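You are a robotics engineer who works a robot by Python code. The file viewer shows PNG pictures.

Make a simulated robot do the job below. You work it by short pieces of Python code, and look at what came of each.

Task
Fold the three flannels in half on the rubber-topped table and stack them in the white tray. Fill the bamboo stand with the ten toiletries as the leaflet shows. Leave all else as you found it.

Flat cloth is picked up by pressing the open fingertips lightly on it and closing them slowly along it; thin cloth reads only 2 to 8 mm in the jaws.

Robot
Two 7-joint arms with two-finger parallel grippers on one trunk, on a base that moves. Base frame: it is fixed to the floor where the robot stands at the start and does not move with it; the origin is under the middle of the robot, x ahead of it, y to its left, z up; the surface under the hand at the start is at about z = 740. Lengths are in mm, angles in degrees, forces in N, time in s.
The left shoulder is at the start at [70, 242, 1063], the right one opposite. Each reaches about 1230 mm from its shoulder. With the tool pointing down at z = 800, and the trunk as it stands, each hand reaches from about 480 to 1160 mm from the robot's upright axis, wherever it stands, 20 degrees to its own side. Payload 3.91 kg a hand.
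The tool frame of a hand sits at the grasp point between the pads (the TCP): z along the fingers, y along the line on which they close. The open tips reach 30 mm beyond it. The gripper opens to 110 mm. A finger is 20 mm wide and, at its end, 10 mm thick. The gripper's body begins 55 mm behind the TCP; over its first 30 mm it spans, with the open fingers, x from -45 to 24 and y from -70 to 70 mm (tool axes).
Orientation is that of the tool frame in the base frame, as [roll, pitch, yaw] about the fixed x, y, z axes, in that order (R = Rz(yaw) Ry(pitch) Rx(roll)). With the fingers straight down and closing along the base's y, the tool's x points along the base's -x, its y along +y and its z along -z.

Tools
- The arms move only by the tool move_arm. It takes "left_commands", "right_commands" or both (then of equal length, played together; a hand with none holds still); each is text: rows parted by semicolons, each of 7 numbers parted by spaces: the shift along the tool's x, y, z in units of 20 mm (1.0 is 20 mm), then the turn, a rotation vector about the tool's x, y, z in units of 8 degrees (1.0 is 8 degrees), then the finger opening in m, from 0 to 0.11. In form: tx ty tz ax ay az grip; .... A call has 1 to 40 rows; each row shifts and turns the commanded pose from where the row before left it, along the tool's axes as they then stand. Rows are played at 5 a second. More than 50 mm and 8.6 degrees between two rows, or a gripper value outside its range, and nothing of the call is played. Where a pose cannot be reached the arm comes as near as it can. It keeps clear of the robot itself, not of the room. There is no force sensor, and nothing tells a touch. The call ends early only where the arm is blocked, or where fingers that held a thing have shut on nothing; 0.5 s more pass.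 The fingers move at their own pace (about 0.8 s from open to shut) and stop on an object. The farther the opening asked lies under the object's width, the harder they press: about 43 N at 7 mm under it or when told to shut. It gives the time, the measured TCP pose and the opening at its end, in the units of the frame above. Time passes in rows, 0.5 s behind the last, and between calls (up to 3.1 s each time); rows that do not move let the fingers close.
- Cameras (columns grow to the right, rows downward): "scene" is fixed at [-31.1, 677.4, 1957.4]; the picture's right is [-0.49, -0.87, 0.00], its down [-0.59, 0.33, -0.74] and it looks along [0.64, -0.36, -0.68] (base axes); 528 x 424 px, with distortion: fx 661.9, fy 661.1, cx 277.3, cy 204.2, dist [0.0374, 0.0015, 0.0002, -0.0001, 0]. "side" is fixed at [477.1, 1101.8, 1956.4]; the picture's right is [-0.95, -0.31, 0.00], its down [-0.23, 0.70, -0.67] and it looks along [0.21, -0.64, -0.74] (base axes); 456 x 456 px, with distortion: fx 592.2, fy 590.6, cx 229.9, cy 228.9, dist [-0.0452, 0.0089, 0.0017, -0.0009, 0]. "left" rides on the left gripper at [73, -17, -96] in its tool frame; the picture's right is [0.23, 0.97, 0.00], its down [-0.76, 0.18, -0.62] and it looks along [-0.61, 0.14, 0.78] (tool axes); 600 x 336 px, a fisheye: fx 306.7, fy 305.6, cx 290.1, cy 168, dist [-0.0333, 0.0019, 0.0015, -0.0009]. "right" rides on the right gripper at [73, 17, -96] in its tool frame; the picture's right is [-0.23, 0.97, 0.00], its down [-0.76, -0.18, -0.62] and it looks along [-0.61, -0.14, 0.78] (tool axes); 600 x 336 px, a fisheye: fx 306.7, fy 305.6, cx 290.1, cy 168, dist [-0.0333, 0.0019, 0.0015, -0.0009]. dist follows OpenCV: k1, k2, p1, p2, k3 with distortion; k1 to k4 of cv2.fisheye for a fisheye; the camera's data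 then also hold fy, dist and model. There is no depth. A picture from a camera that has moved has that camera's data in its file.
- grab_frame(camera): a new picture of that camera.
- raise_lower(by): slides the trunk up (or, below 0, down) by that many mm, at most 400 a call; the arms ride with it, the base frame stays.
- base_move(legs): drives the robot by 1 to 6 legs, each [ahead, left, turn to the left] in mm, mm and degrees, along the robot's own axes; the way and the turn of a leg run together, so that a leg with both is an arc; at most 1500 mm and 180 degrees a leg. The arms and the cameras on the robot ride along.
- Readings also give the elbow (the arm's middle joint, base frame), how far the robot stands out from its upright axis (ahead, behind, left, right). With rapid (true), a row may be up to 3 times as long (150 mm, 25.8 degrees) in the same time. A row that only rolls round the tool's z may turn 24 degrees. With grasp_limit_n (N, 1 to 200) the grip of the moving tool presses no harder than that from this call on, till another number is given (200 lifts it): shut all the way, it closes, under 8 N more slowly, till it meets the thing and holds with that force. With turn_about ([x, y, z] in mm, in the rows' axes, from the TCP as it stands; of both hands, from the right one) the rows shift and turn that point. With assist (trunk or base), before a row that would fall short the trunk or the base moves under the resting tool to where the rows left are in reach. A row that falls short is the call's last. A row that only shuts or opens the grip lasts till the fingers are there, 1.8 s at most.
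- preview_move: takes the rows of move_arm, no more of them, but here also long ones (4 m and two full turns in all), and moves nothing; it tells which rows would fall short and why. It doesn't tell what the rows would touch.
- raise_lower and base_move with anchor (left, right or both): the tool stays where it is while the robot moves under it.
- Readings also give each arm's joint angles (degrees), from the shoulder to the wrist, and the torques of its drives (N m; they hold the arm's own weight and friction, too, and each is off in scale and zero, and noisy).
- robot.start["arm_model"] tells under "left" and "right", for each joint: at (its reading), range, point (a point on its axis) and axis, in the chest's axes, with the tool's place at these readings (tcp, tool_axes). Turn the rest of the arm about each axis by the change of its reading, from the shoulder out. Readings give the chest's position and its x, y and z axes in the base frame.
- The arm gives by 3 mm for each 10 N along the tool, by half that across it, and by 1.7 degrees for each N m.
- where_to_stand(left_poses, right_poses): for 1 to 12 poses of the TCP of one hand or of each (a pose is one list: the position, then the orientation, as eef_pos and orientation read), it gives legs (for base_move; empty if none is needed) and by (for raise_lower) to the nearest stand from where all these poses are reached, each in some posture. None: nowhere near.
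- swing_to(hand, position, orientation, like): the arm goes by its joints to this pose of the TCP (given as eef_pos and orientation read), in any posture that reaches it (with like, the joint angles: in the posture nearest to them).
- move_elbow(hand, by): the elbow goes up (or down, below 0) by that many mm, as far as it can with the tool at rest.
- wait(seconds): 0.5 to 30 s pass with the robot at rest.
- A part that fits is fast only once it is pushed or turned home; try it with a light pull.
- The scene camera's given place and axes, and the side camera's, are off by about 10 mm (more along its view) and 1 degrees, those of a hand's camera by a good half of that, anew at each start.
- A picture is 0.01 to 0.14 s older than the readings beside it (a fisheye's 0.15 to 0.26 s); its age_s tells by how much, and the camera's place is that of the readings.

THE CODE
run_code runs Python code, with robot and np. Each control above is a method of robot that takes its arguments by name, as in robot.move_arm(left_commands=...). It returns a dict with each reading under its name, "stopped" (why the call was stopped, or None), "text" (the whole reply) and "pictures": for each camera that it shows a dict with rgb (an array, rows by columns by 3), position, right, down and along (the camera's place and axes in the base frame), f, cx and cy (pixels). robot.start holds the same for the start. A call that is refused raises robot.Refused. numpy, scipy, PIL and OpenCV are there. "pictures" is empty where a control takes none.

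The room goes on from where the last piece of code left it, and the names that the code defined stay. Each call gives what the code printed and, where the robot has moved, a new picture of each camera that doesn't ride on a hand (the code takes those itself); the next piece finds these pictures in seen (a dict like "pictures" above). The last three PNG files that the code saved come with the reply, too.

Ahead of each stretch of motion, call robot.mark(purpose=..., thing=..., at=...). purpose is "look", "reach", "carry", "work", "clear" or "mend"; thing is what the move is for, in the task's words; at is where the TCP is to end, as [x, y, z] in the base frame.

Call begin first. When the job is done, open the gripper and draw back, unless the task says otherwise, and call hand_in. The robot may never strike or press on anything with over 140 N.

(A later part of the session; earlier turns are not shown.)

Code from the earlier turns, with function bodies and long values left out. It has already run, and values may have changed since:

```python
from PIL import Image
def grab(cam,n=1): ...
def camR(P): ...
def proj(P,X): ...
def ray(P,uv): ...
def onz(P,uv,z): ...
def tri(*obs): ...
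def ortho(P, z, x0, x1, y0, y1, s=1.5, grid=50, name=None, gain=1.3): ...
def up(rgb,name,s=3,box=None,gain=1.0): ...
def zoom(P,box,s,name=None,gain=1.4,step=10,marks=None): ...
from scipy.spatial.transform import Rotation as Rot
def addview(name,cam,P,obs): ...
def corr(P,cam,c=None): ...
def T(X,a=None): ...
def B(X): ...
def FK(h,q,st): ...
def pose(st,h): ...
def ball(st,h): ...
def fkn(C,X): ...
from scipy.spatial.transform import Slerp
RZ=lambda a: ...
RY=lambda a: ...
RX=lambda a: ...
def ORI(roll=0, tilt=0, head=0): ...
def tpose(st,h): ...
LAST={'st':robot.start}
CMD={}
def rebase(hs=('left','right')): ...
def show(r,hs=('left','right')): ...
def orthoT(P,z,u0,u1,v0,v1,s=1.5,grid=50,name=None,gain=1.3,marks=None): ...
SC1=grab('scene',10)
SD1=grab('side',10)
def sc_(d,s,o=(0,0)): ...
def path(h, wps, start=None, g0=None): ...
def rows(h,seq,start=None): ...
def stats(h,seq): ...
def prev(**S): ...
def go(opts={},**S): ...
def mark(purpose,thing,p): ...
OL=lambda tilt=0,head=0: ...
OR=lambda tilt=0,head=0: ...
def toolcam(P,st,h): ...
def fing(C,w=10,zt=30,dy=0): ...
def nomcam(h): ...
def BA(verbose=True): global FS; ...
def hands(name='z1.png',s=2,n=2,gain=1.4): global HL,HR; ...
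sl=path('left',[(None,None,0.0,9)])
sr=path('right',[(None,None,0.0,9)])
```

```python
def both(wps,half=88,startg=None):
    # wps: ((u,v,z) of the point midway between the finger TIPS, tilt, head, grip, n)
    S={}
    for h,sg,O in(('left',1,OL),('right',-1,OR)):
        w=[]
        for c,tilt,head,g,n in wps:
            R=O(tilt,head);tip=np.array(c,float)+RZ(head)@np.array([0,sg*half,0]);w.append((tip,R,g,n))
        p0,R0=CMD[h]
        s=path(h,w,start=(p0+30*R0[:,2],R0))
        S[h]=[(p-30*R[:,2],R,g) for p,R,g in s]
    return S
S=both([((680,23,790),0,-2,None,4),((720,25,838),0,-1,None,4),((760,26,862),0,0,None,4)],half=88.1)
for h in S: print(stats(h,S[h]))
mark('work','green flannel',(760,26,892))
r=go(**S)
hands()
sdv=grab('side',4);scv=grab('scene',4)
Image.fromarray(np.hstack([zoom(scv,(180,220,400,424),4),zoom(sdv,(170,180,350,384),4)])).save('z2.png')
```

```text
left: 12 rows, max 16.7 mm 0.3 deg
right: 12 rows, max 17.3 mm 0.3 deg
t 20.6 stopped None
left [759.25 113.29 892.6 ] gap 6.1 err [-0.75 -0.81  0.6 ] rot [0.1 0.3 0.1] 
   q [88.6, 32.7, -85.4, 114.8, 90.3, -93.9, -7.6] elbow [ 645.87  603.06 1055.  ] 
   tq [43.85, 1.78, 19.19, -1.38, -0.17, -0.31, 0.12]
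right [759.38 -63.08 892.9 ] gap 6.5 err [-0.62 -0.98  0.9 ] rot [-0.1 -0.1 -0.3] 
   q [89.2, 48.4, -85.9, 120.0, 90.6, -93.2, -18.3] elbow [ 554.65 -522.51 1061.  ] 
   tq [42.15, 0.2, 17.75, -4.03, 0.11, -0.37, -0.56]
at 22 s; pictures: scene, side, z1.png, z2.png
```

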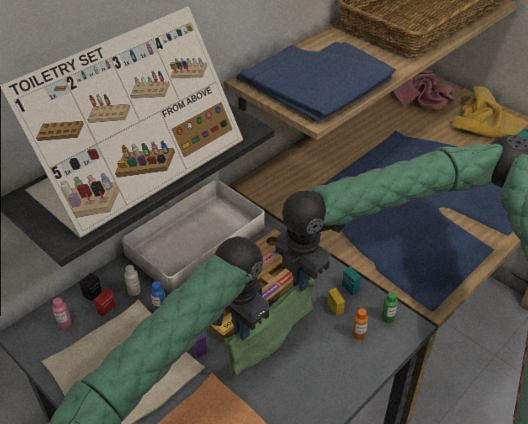

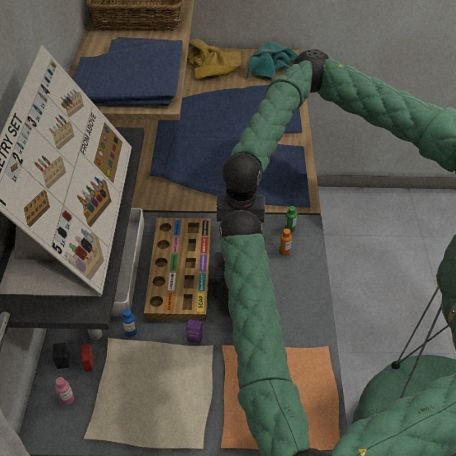

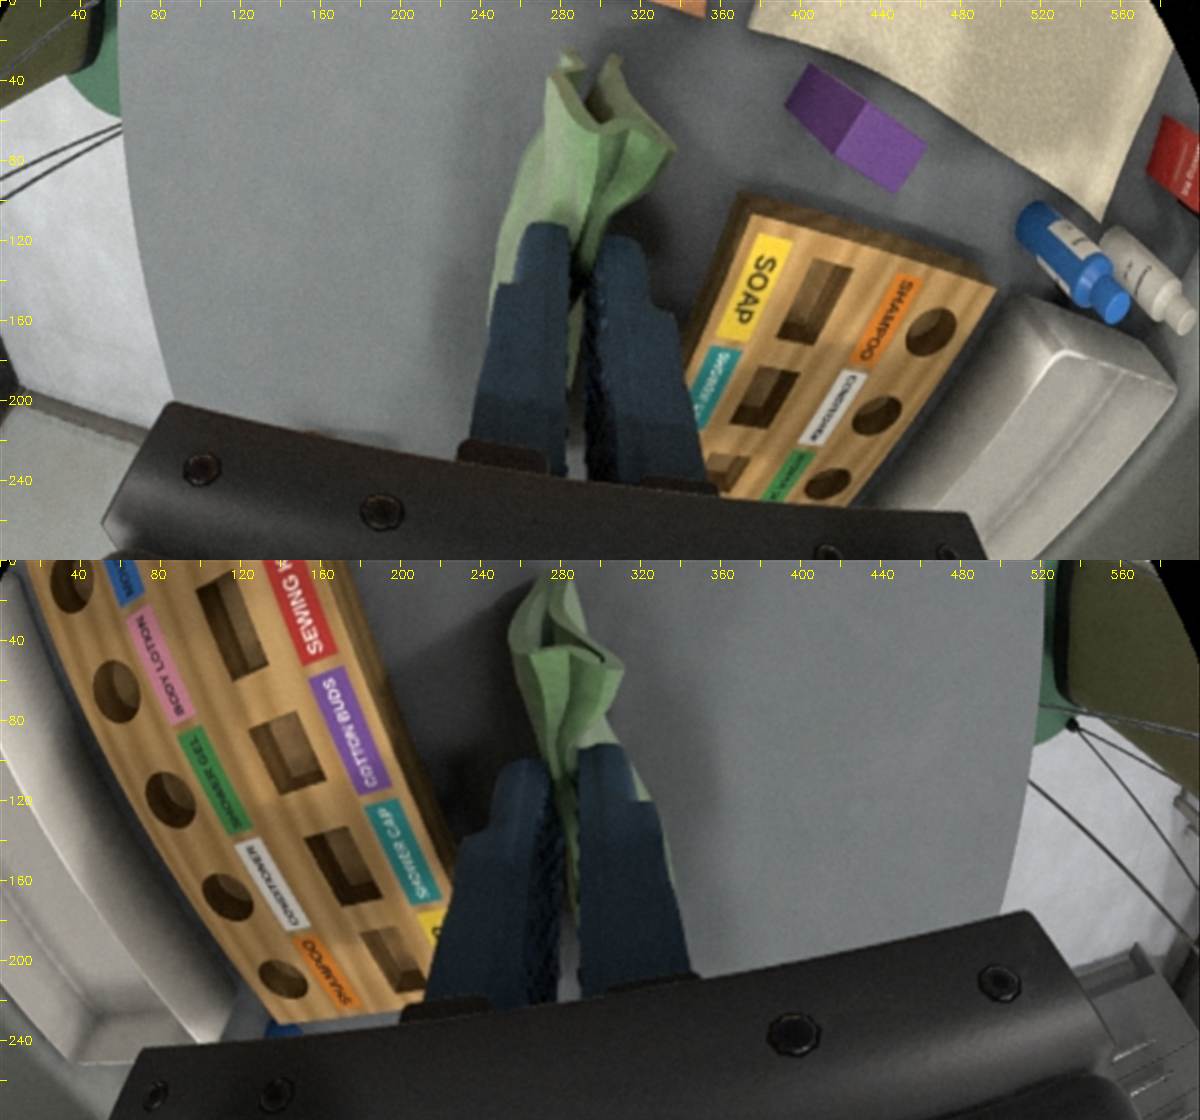

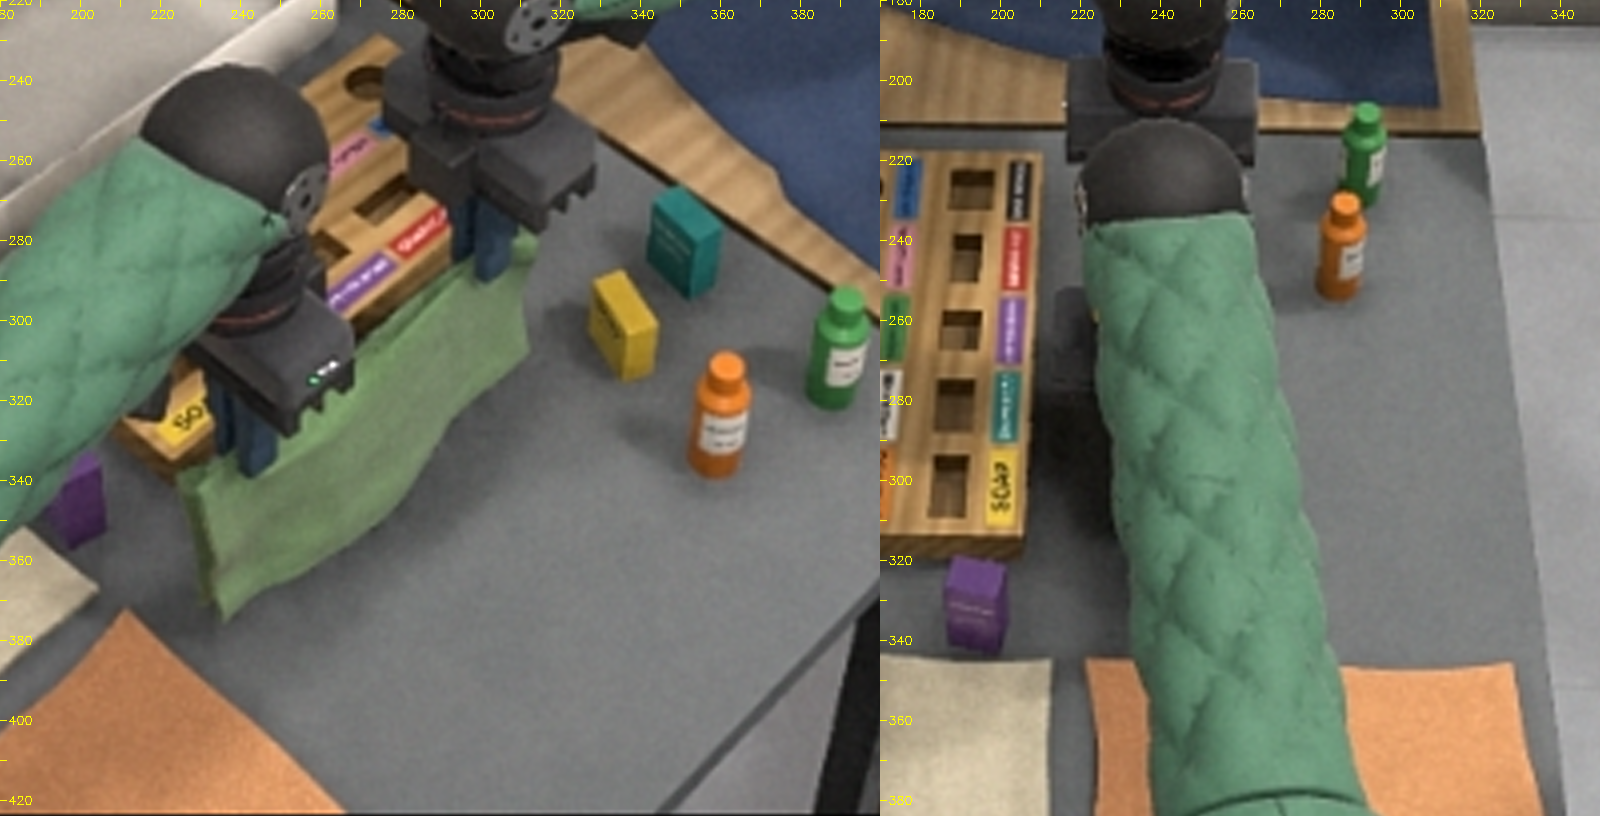

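```python
L4,R4=HL,HR
sc=corr(scv,'scene');hl=corr(HL,'left');hr=corr(HR,'right')
for a,b in(((235.8,375),(284,25.5)),((232,371),(308,28))):
    X,e=tri((sc,a),(hl,b));print(T(X),e)
print(T(onz(sc,[(312,308),(280,347),(260,362),(296,322)],746)))
Image.fromarray(np.hstack([zoom(HL,(220,0,380,200),5),zoom(HR,(200,0,360,200),5)])).save('z1.png')
zoom(scv,(210,260,330,390),9,'z2.png',gain=1.8)
```

```text
[747.78 144.58 760.46] [0.11743723061897893, 0.11743723061901977]
[764.83 143.22 754.32] [2.7989439919812322, 2.798943991981384]
[[ 757.59 -108.74  746.  ]
 [ 736.36   21.68  746.  ]
 [ 740.71   79.75  746.  ]
 [ 757.05  -53.07  746.  ]]
at 22 s; pictures: z1.png, z2.png
```

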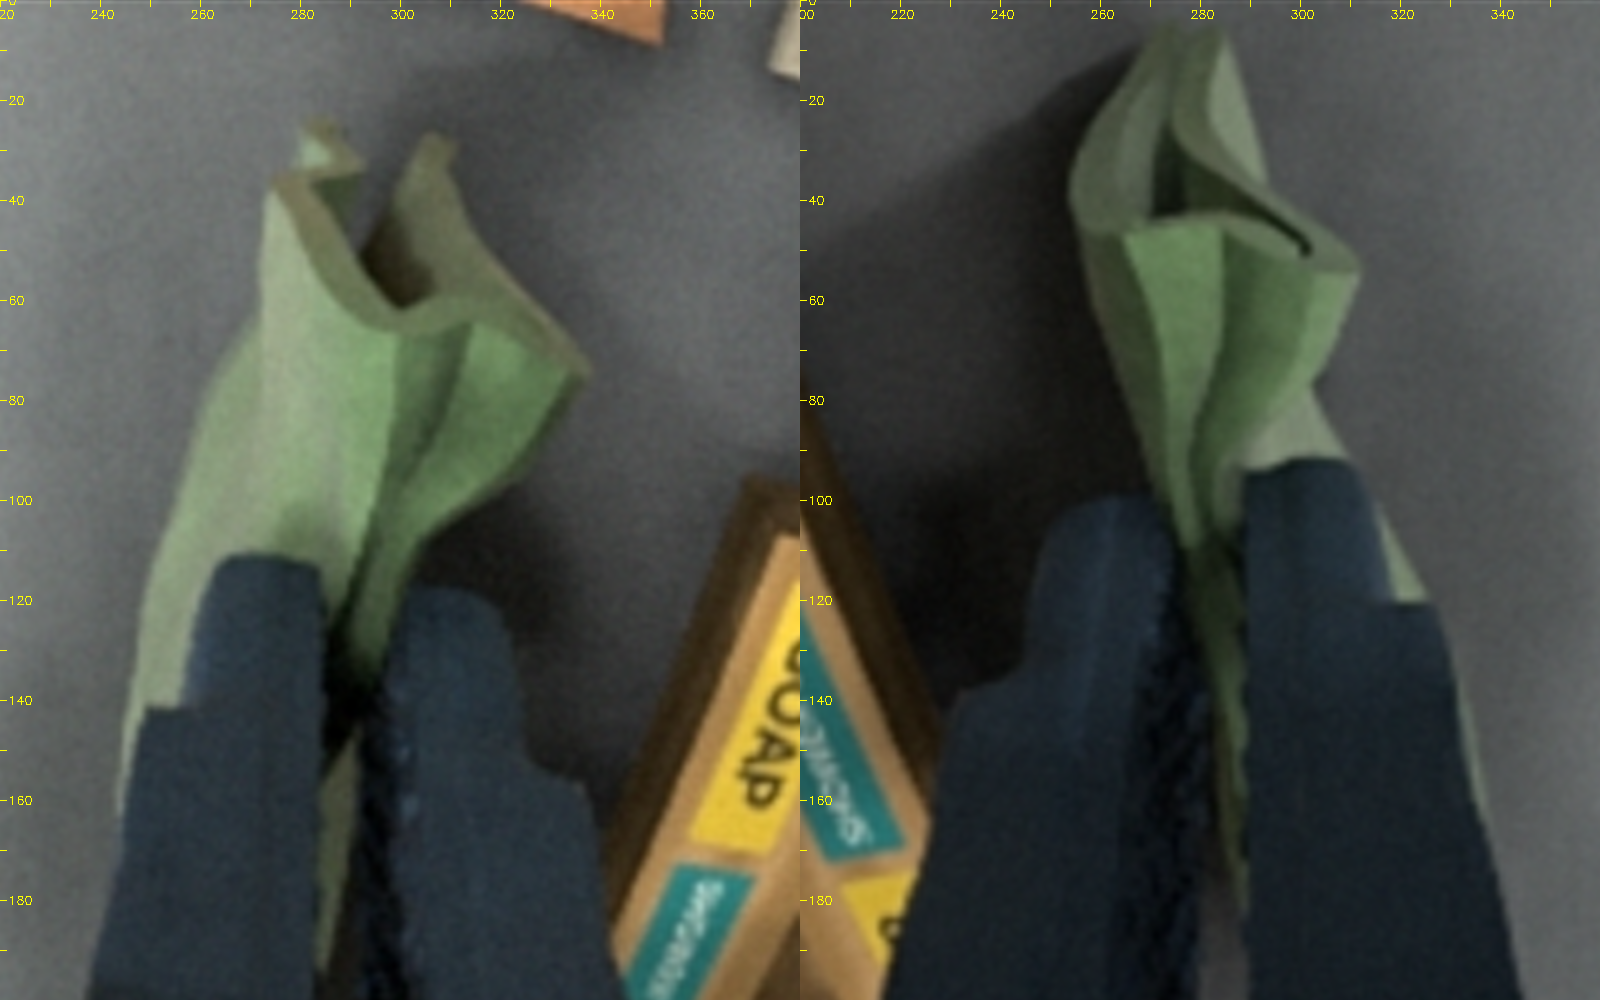

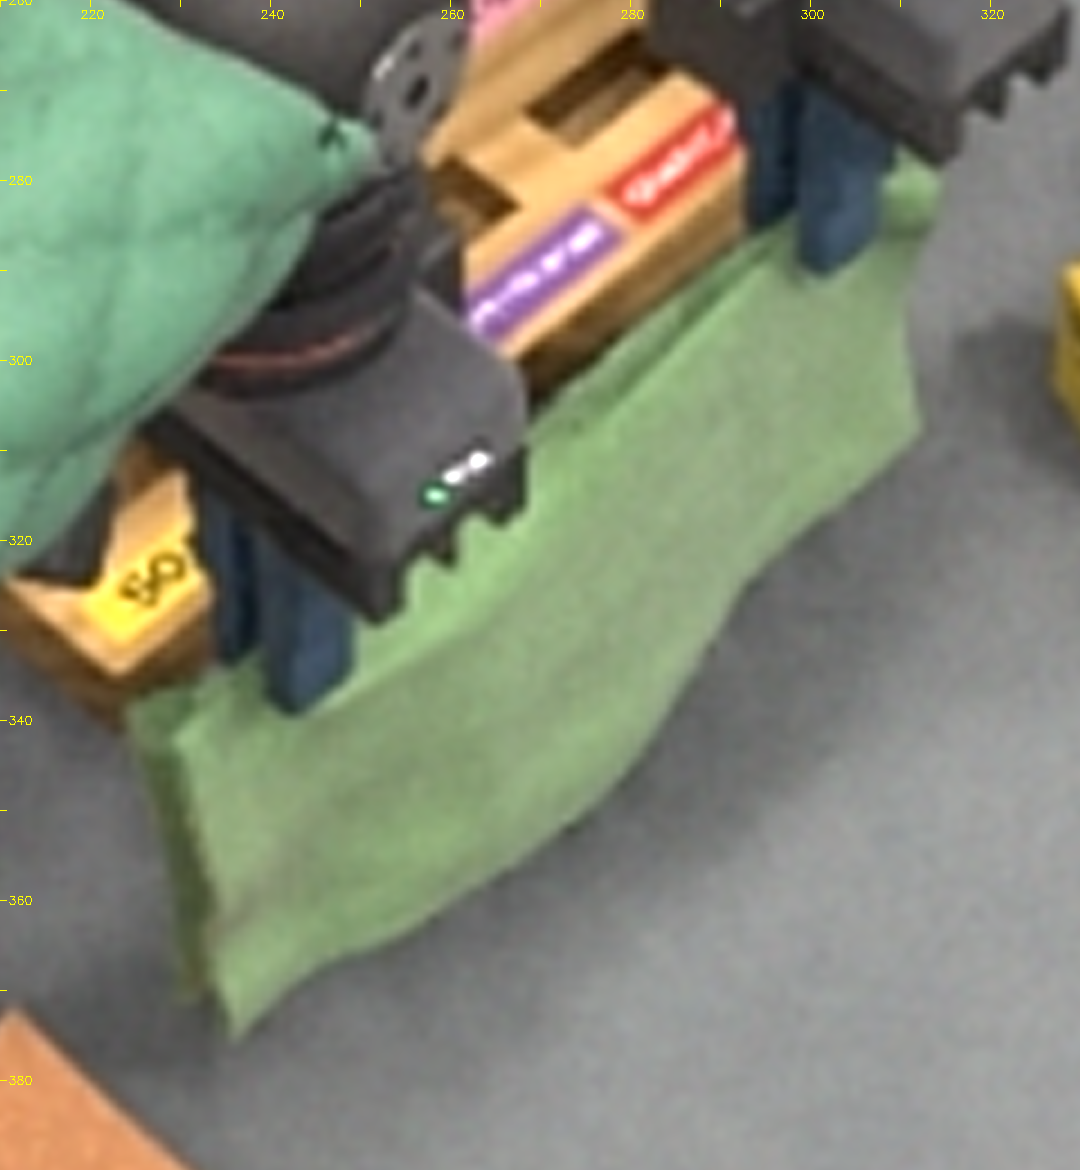

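```python
S=both([((738,26,846),3,0,None,3),((690,26,806),11,0,None,5),((632,26,754),20,0,None,6)],half=88.1)
for h in S: print(stats(h,S[h]))
mark('work','green flannel',(622,26,782))
r=go(**S)
hands()
sdv=grab('side',4);scv=grab('scene',4)
Image.fromarray(np.hstack([zoom(scv,(180,220,400,424),4),zoom(sdv,(170,180,350,384),4)])).save('z2.png')
```

```text
left: 14 rows, max 13.9 mm 1.6 deg
right: 14 rows, max 13.9 mm 1.6 deg
t 25.0 stopped None
left [621.45 114.26 782.7 ] gap 6.1 err [-0.29  0.16  0.51] rot [ 0.  -0.1 -0. ] 
   q [82.7, 33.1, -96.9, 137.0, 57.9, -92.3, 14.8] elbow [639.75 607.   999.  ] 
   tq [38.57, 1.41, 15.89, 1.86, -0.11, -0.56, 0.06]
right [621.65 -62.23 784.  ] gap 6.5 err [-0.09 -0.13  1.81] rot [ 0.   0.2 -0.3] 
   q [79.6, 54.1, -94.0, 143.2, 56.1, -87.6, 0.6] elbow [ 508.2  -558.73  998.  ] 
   tq [32.12, 3.41, 13.83, -0.83, -0.26, -0.28, -0.49]
at 25 s; pictures: scene, side, z1.png, z2.png
```

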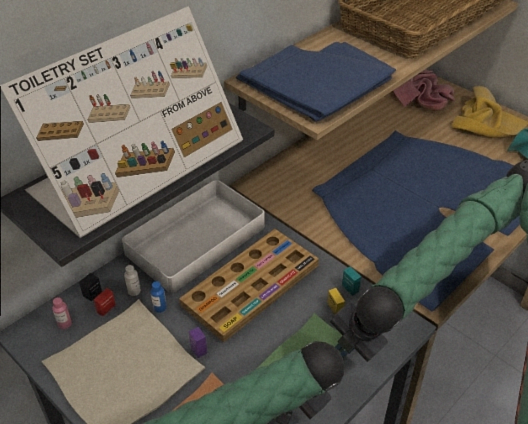

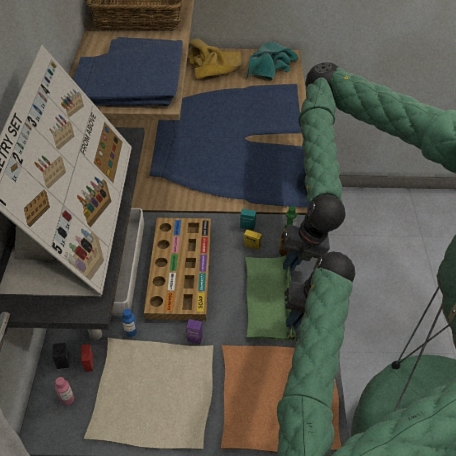

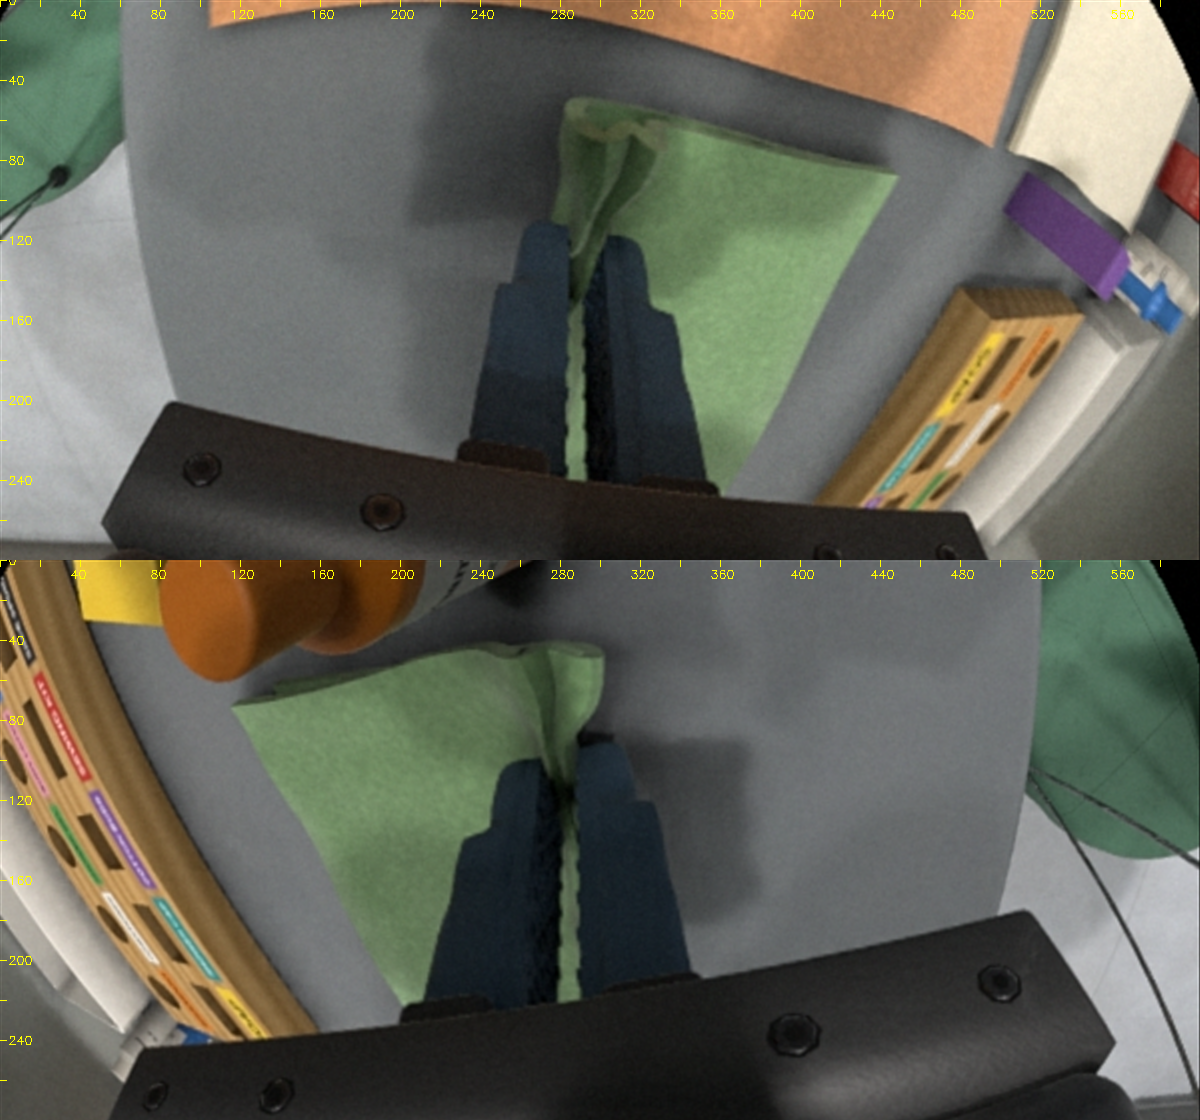

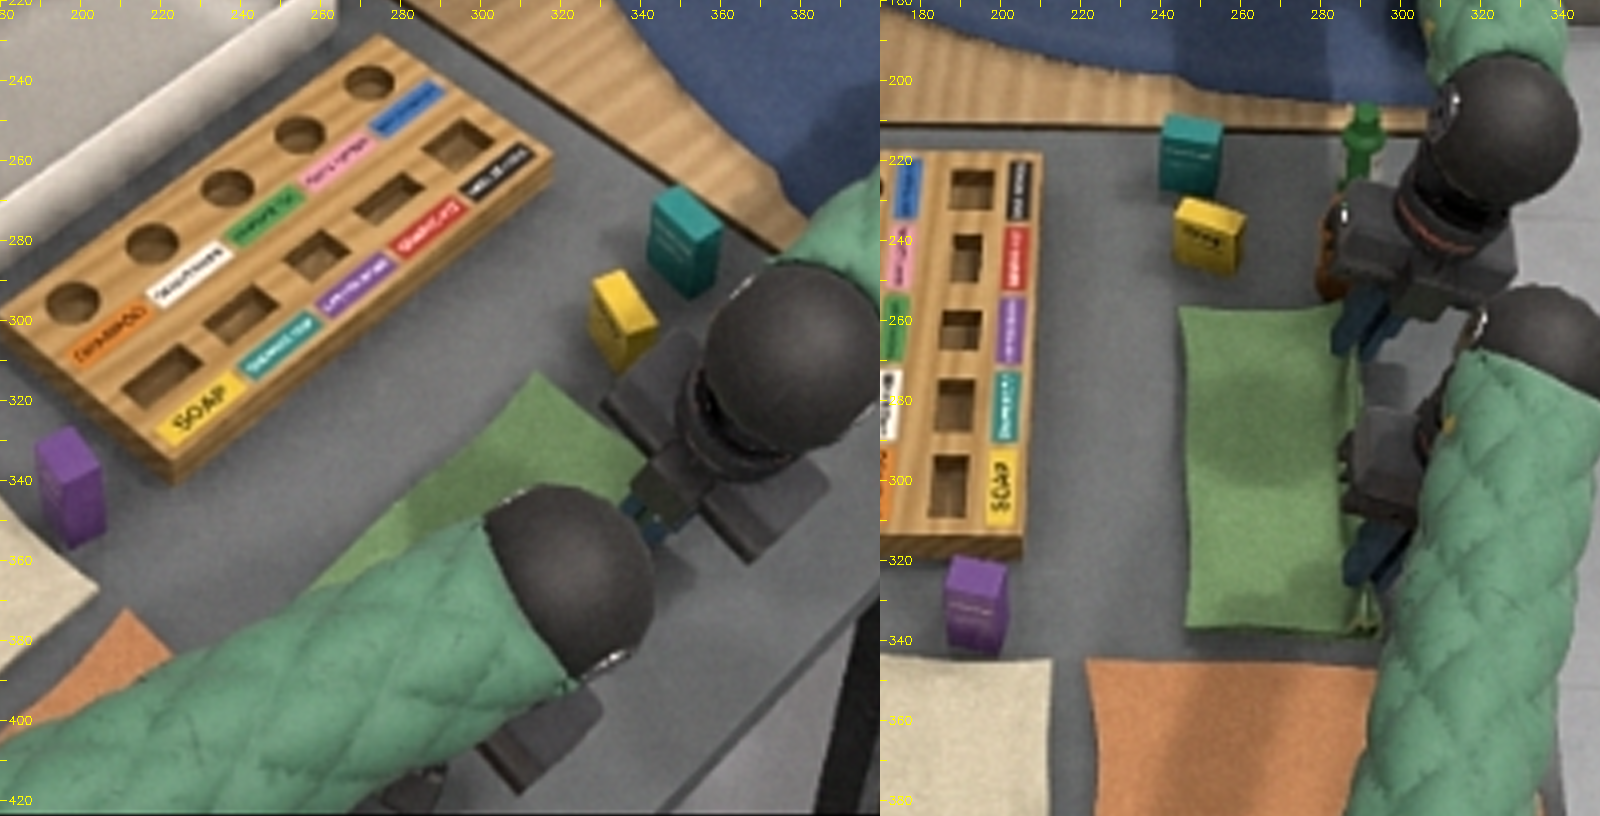

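```python
HL=grab('left',8);HR=grab('right',8)
hl=corr(HL,'left');hr=corr(HR,'right')
Image.fromarray(np.vstack([zoom(HL,(260,30,470,130),7,gain=1.6),zoom(HR,(100,20,310,120),7,gain=1.8)])).save('z1.png')
Image.fromarray(np.hstack([orthoT(corr(sdv,'side'),747,580,780,-130,170,s=2.5)])).save('z2.png')
print(T(onz(hr,[(116,73),(137,62)],747)),T(onz(hl,[(449,87.5)],747)))
```

```text
[[ 747.09  -98.09  747.  ]
 [ 721.93 -100.72  747.  ]] [742.89 147.67 747.  ]
at 25 s; pictures: z1.png, z2.png
```

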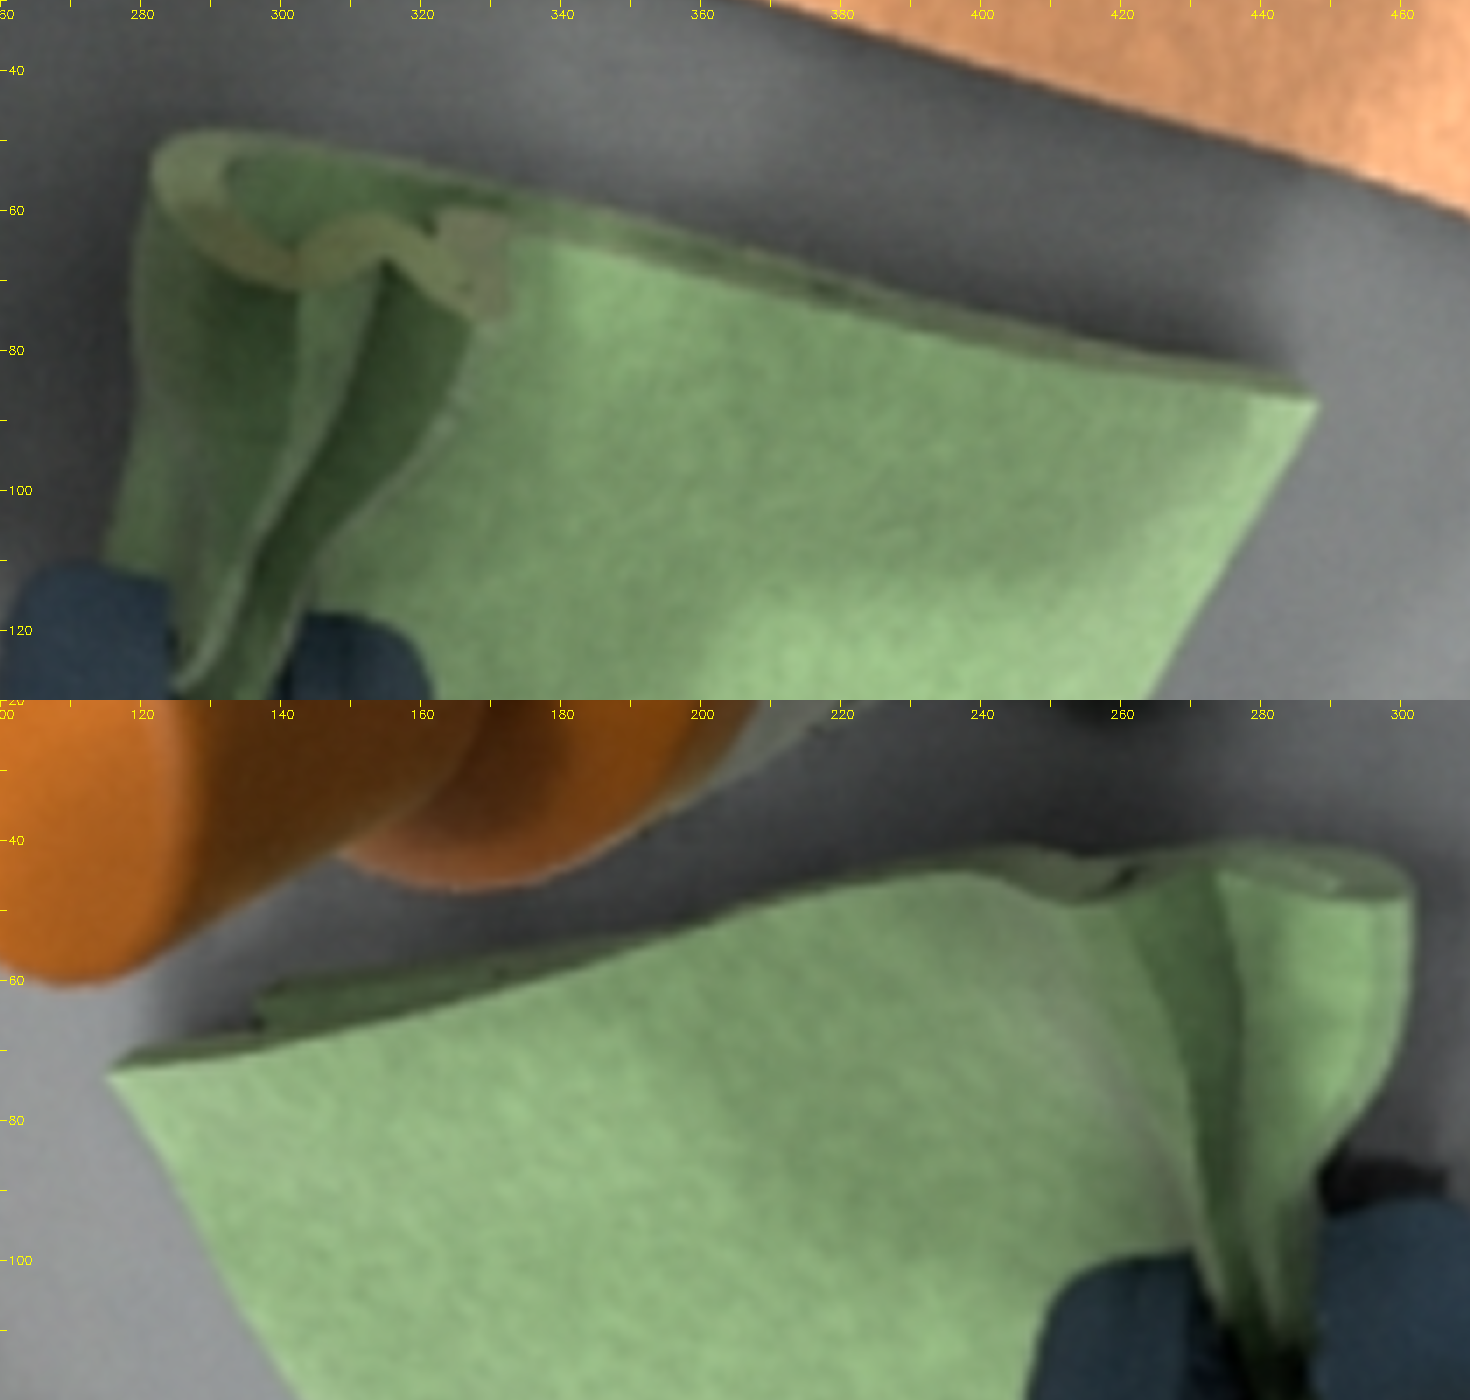

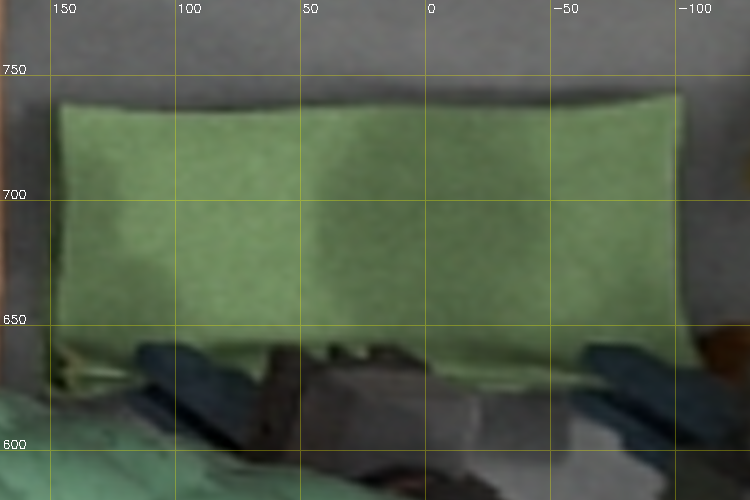

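```python
sc=corr(SC1,'scene');sd=corr(SD1,'side');l4=corr(L4,'left');r4=corr(R4,'right')
X,e=tri((corr(scv,'scene'),(313.5,313)),(corr(sdv,'side'),(245,256.7)),(hr,(116,73)));print('top corner',T(X),e)
for n,a,b in [('trayFL',(169,277.4),(126.4,301.4)),('trayFR',(263,211.4),(141,208.6)),('shelf under L',(61,266.6),(108.6,328.4)),('shelf top R',(273.6,129.6),(144,127.6))]:
    X,e=tri((sc,a),(sd,b));print(n,T(X),e)
orthoT(sc,804,980,1260,-280,180,s=3,name='o1.png',grid=20)
orthoT(l4,804,980,1260,-280,180,s=3,name='o2.png',grid=20)
orthoT(sc,747,980,1260,-280,180,s=3,name='o3.png',grid=20,gain=1.6)
```

```text
top corner [742.22 -98.31 750.66] [1.3923136319125853, 1.0776903352397187, 0.643425386064399]
trayFL [1023.72   91.67  804.48] [0.1389563812457259, 0.1389563812455978]
trayFR [1025.88 -218.7   803.78] [0.03428653314291052, 0.03428653314286499]
shelf under L [ 991.34  336.32 1062.73] [0.5281341775745709, 0.5281341775747548]
shelf top R [ 990.99 -217.53 1080.78] [0.12601129501645883, 0.12601129501625224]
at 25 s; pictures: o1.png, o2.png, o3.png
```

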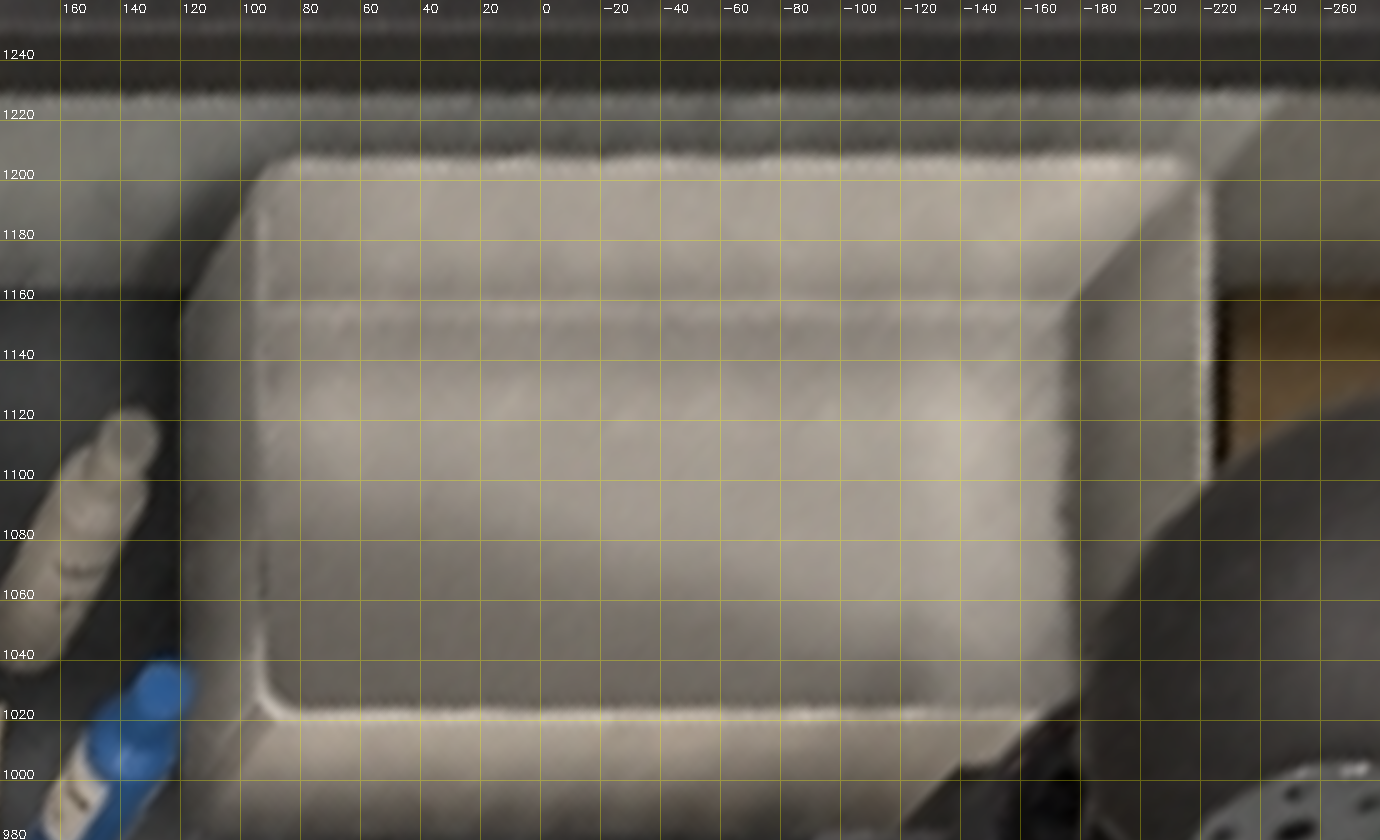

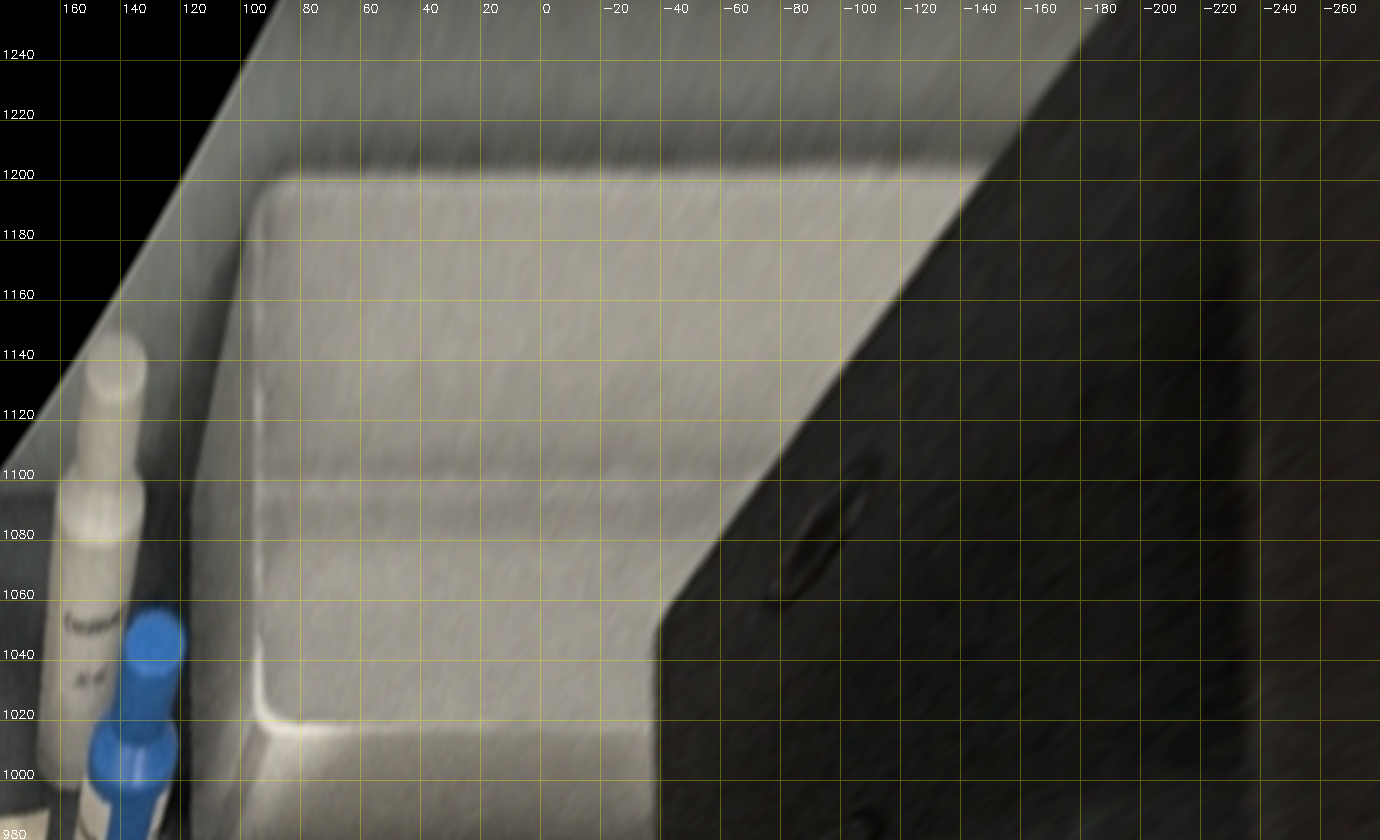

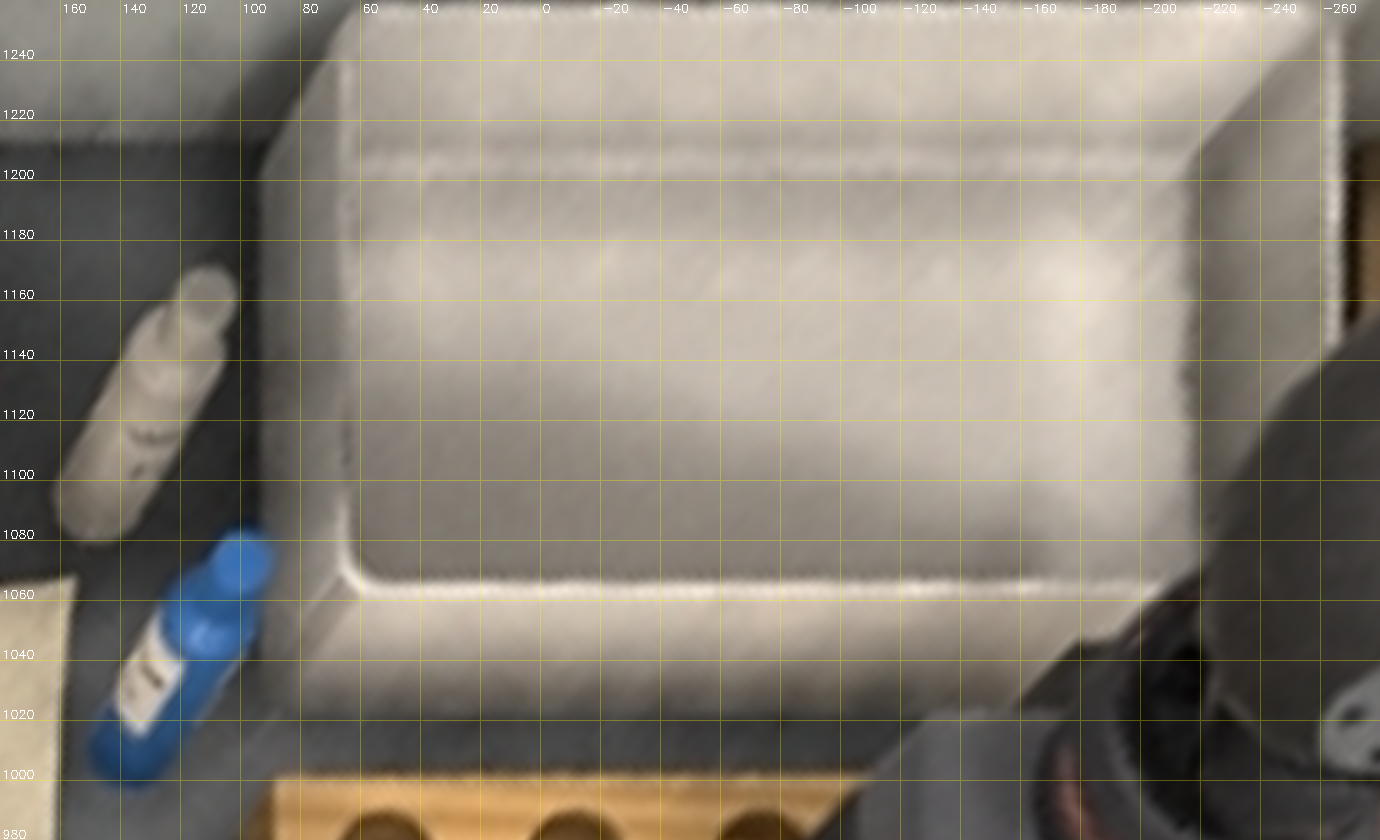

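```python
def boxpts(x,y,z,d=6):
    g=[np.linspace(a,b,max(2,int(np.ceil((b-a)/d))+1)) for a,b in(x,y,z)]
    P=np.stack(np.meshgrid(*g,indexing='ij'),-1).reshape(-1,3)
    m=np.zeros(len(P),bool)
    for i,(a,b) in enumerate((x,y,z)): m|=np.isclose(P[:,i],a)|np.isclose(P[:,i],b)
    return P[m]
def handmodel(h,gap):
    g=gap/2;M={}
    f=[boxpts((-10,10),(g,g+11),(8,30),4),boxpts((-10,10),(g,g+19),(-55,8),5)]
    f=np.vstack(f);M['finger']=(np.vstack([f,f*[1,-1,1]]),0)
    w=max(64,g+16)
    M['body']=(np.vstack([boxpts((-24,25),(-w,w),(-100,-55)),boxpts((-46,-24),(-30,30),(-110,-55))]),0)
    M['neck']=(np.array([[0,0,z] for z in(-115,-130,-150)],float),40)
    sg=-1 if h=='left' else 1
    M['cam']=(np.array([[82,19*sg,-107],[62,12*sg,-118],[45,8*sg,-128.]]),20)
    M['ball']=(np.array([[0,0,-190.]]),49)
    return M
ENV={'shelf':('box',(990,1230),(-222,337),(1060,1081)),'leaflet':('box',(1005,1230),(-150,280),(1080,1400)),'wall':('box',(1222,1400),(-2000,2000),(0,2000)),
 'trayF':('box',(1020,1025),(-224,96),(742,804)),'trayB':('box',(1205,1210),(-224,96),(742,804)),'trayL':('box',(1020,1210),(91,96),(742,804)),'trayR':('box',(1020,1210),(-224,-219),(742,804)),
 'stand':('box',(835,987),(-222,98),(742,769)),'table':('box',(522,1220),(-1200,438),(700,743)),
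 'wshelf':('box',(830,1230),(-1100,-285),(1020,1100)),
 'green':('cyl',(617.6,-212.7),15,825),'orange':('cyl',(636,-129),15,825),'blue':('cyl',(1016,131),15,825),'white':('cyl',(1099,143),15,825),'pink':('cyl',(1135,308),15,825),
 'purple':('box',(843,882),(130,165),(742,803)),'yellow':('box',(700,750),(-160,-128),(742,790)),'teal':('box',(715,765),(-222,-190),(742,798)),'red':('box',(1088,1120),(192,245),(742,790)),'black':('box',(1145,1185),(195,240),(742,795))}
def sdist(o,P):
    if o[0]=='box':
        lo=np.array([a for a,b in o[1:4]]);hi=np.array([b for a,b in o[1:4]]);q=np.maximum(lo-P,P-hi)
    elif o[0]=='obox':
        Q=(P-np.r_[o[1],0])@RZ(o[2]);q=np.stack([abs(Q[:,0])-o[3][0]/2,abs(Q[:,1])-o[3][1]/2,P[:,2]-o[4]],-1)
    else:
        q=np.stack([np.hypot(P[:,0]-o[1][0],P[:,1]-o[1][1])-o[2],P[:,2]-o[3]],-1)
    return np.linalg.norm(np.maximum(q,0),axis=1)+np.minimum(q.max(1),0)
def elbow(h,w):
    st_=LAST['st'];sg=1 if h=='left' else -1
    s=T(np.array(st_['chest position'])+np.array([61.6,242.5*sg,1])@np.array(st_['chest axes']))
    d=np.linalg.norm(w-s);a=(542**2-498**2+d*d)/(2*d);rr=np.sqrt(max(542**2-a*a,1));n=(w-s)/d;c=s+a*n
    e1=np.cross([0,0,1],n)*sg;e1/=np.linalg.norm(e1);e2=np.cross(n,e1)*sg
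    zt=0.55*w[2]+0.45*(s[2]-20)+10;sn=np.clip((zt-c[2])/(rr*e2[2]),-1,1)
    return c+rr*(np.sqrt(1-sn*sn)*e1+sn*e2),d
def clear(h,seq,skip=(),thr=25,sub=2,start=None):
    best={};p0,R0=CMD[h] if start is None else start;dm=[1e9,0]
    for i,(p,R,g) in enumerate(seq):
        for t in np.arange(1,sub+1)/sub:
            pp=p0+(p-p0)*t;RR=Slerp([0,1],Rot.from_matrix([R0,R]))(t).as_matrix()
            M={k:(P@RR.T+pp,r_) for k,(P,r_) in handmodel(h,max(g*1000,6)).items()}
            w=pp-190*RR[:,2];e,d=elbow(h,w);dm=[min(dm[0],d),max(dm[1],d)];M['forearm']=(w+np.linspace(0.08,1,24)[:,None]*(e-w),55)
            for k,(P,r_) in M.items():
                for n,o in ENV.items():
                    if n in skip: continue
                    dd=sdist(o,P).min()-r_
                    if dd<best.get((k,n),(1e9,))[0]: best[(k,n)]=(dd,i)
        p0,R0=p,R
    print(h,'wrist dist %.0f..%.0f'%tuple(dm),'; '.join('%s-%s %.0f@%d'%(k[0],k[1],v[0],v[1]) for k,v in sorted(best.items(),key=lambda kv:kv[1][0]) if v[0]<thr))
print('wooden shelf corner',[ (T(x[0]),x[1]) for x in [tri((sc,(317,133)),(sd,(179,114.5)))]])
W1=[((690,24,830),22,0,None,4),((800,0,900),40,0,None,5),((930,-45,922),57,0,None,5),((1050,-64,920),66,0,None,5),((1135,-64,895),67,0,None,4),((1180,-64,866),64,0,None,4)]
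S=both(W1,half=88.1)
for h in S: clear(h,S[h],thr=45)
prev(**S)
W2=[((1160,-64,848),56,0,None,3),((1115,-64,808),38,0,None,5),((1066,-64,757),18,0,None,6)]
S2=both(W1+W2,half=88.1)
for h in S2: clear(h,S2[h][len(S[h]):],thr=45,start=S[h][-1][:2])
```

```text
wooden shelf corner [(array([ 912.29, -275.24, 1080.12]), [1.4214899886048329, 1.4214899886047876])]
left wrist dist 462..878 finger-table 17@0; body-shelf 34@19; finger-wall 36@26; forearm-shelf 42@25; ball-shelf 43@24
right wrist dist 411..819 forearm-wshelf -21@23; finger-table 17@0; body-shelf 34@19; finger-wall 36@26; body-orange 38@0; finger-orange 41@2; ball-shelf 43@24
left: 27 rows, max 27.9 mm 3.6 deg
right: 27 rows, max 27.9 mm 3.6 deg
every row is in reach
left wrist dist 871..892 finger-trayF 3@13; finger-table 10@13; body-trayF 26@13; forearm-shelf 27@8; ball-shelf 30@7; finger-wall 37@0; cam-blue 38@13
right wrist dist 812..835 forearm-wshelf -31@7; finger-trayF 3@13; finger-table 10@13; body-trayF 26@13; ball-shelf 30@7; forearm-shelf 31@8; finger-wall 37@0
at 25 s; pictures: scene, side
```

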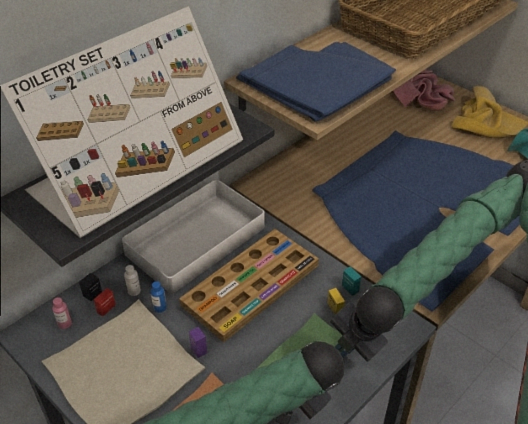

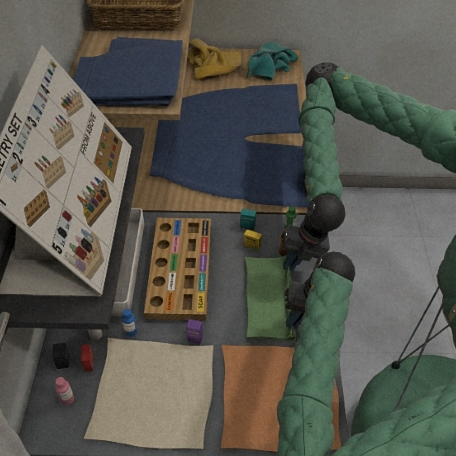

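```python
Image.fromarray(np.hstack([zoom(SC1,(270,90,370,170),7),zoom(SD1,(130,80,230,160),7)])).save('z1.png')
ENV['wshelf']=('box',(908,1230),(-1100,-272),(1056,1115))
W1=[((690,24,830),22,0,None,4),((800,0,900),40,0,None,5),((930,-45,918),57,0,None,5),((1050,-64,914),66,0,None,5),((1135,-64,890),67,0,None,4),((1182,-64,860),64,0,None,4)]
W2=[((1160,-64,838),55,0,None,3),((1115,-64,797),36,0,None,5),((1072,-64,755),14,0,None,6)]
S2=both(W1+W2,half=88.1)
for h in S2: clear(h,S2[h],thr=45)
```

```text
left wrist dist 462..911 finger-table 9@40; finger-trayF 12@40; body-trayF 25@34; forearm-shelf 29@37; finger-wall 34@26; ball-shelf 36@36; cam-blue 39@40; body-shelf 40@19
right wrist dist 411..855 finger-table 9@40; finger-trayF 12@40; forearm-wshelf 24@39; body-trayF 25@34; forearm-shelf 30@38; finger-wall 34@26; ball-shelf 36@36; body-orange 38@0; body-shelf 40@19; finger-orange 41@2
at 25 s; pictures: z1.png
```

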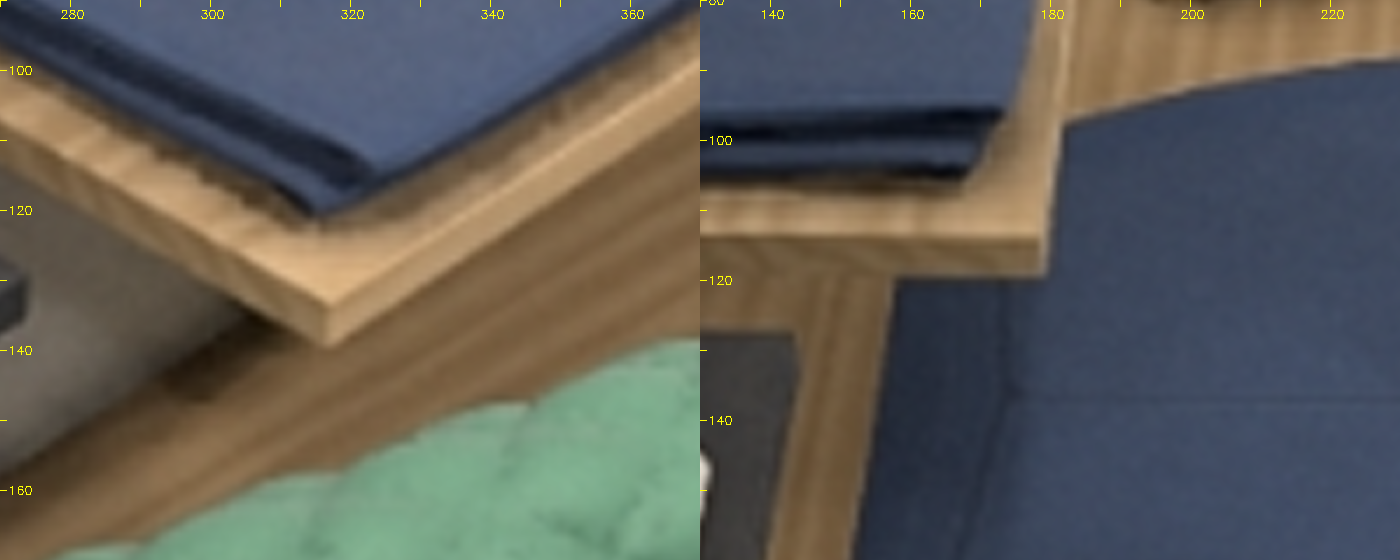

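```python
S=both(W1[:3],half=88.1)
mark('carry','green flannel',(1070,-64,785))
r=go(**S)
hands(gain=1.6)
for h in('left','right'):
    p,R=tpose(r,h);print(elbow(h,p-190*R[:,2]))
```

```text
t 28.4 stopped None
left [904.61  42.56 934.1 ] gap 6.0 err [-0.23 -0.54 -0.24] rot [0.3 0.4 0.1] 
   q [94.0, 25.2, -96.2, 112.6, 34.1, -84.8, 3.1] elbow [ 674.49  539.06 1094.  ] 
   tq [47.39, 1.65, 20.03, -3.09, -0.99, -0.4, -0.03]
right [ 904.54 -134.48  934.5 ] gap 6.5 err [-0.3  -1.38  0.16] rot [ 0.  -0.2  0.2] 
   q [87.3, 56.5, -88.8, 122.6, 32.8, -69.6, -13.6] elbow [ 496.58 -572.98 1048.  ] 
   tq [40.65, 2.22, 18.73, -3.71, -0.69, -0.31, -0.51]
(array([ 678.36,  534.98, 1050.5 ]), np.float64(647.237523244414))
(array([ 504.72, -571.17, 1049.23]), np.float64(574.359243957653))
at 29 s; pictures: scene, side, z1.png
```

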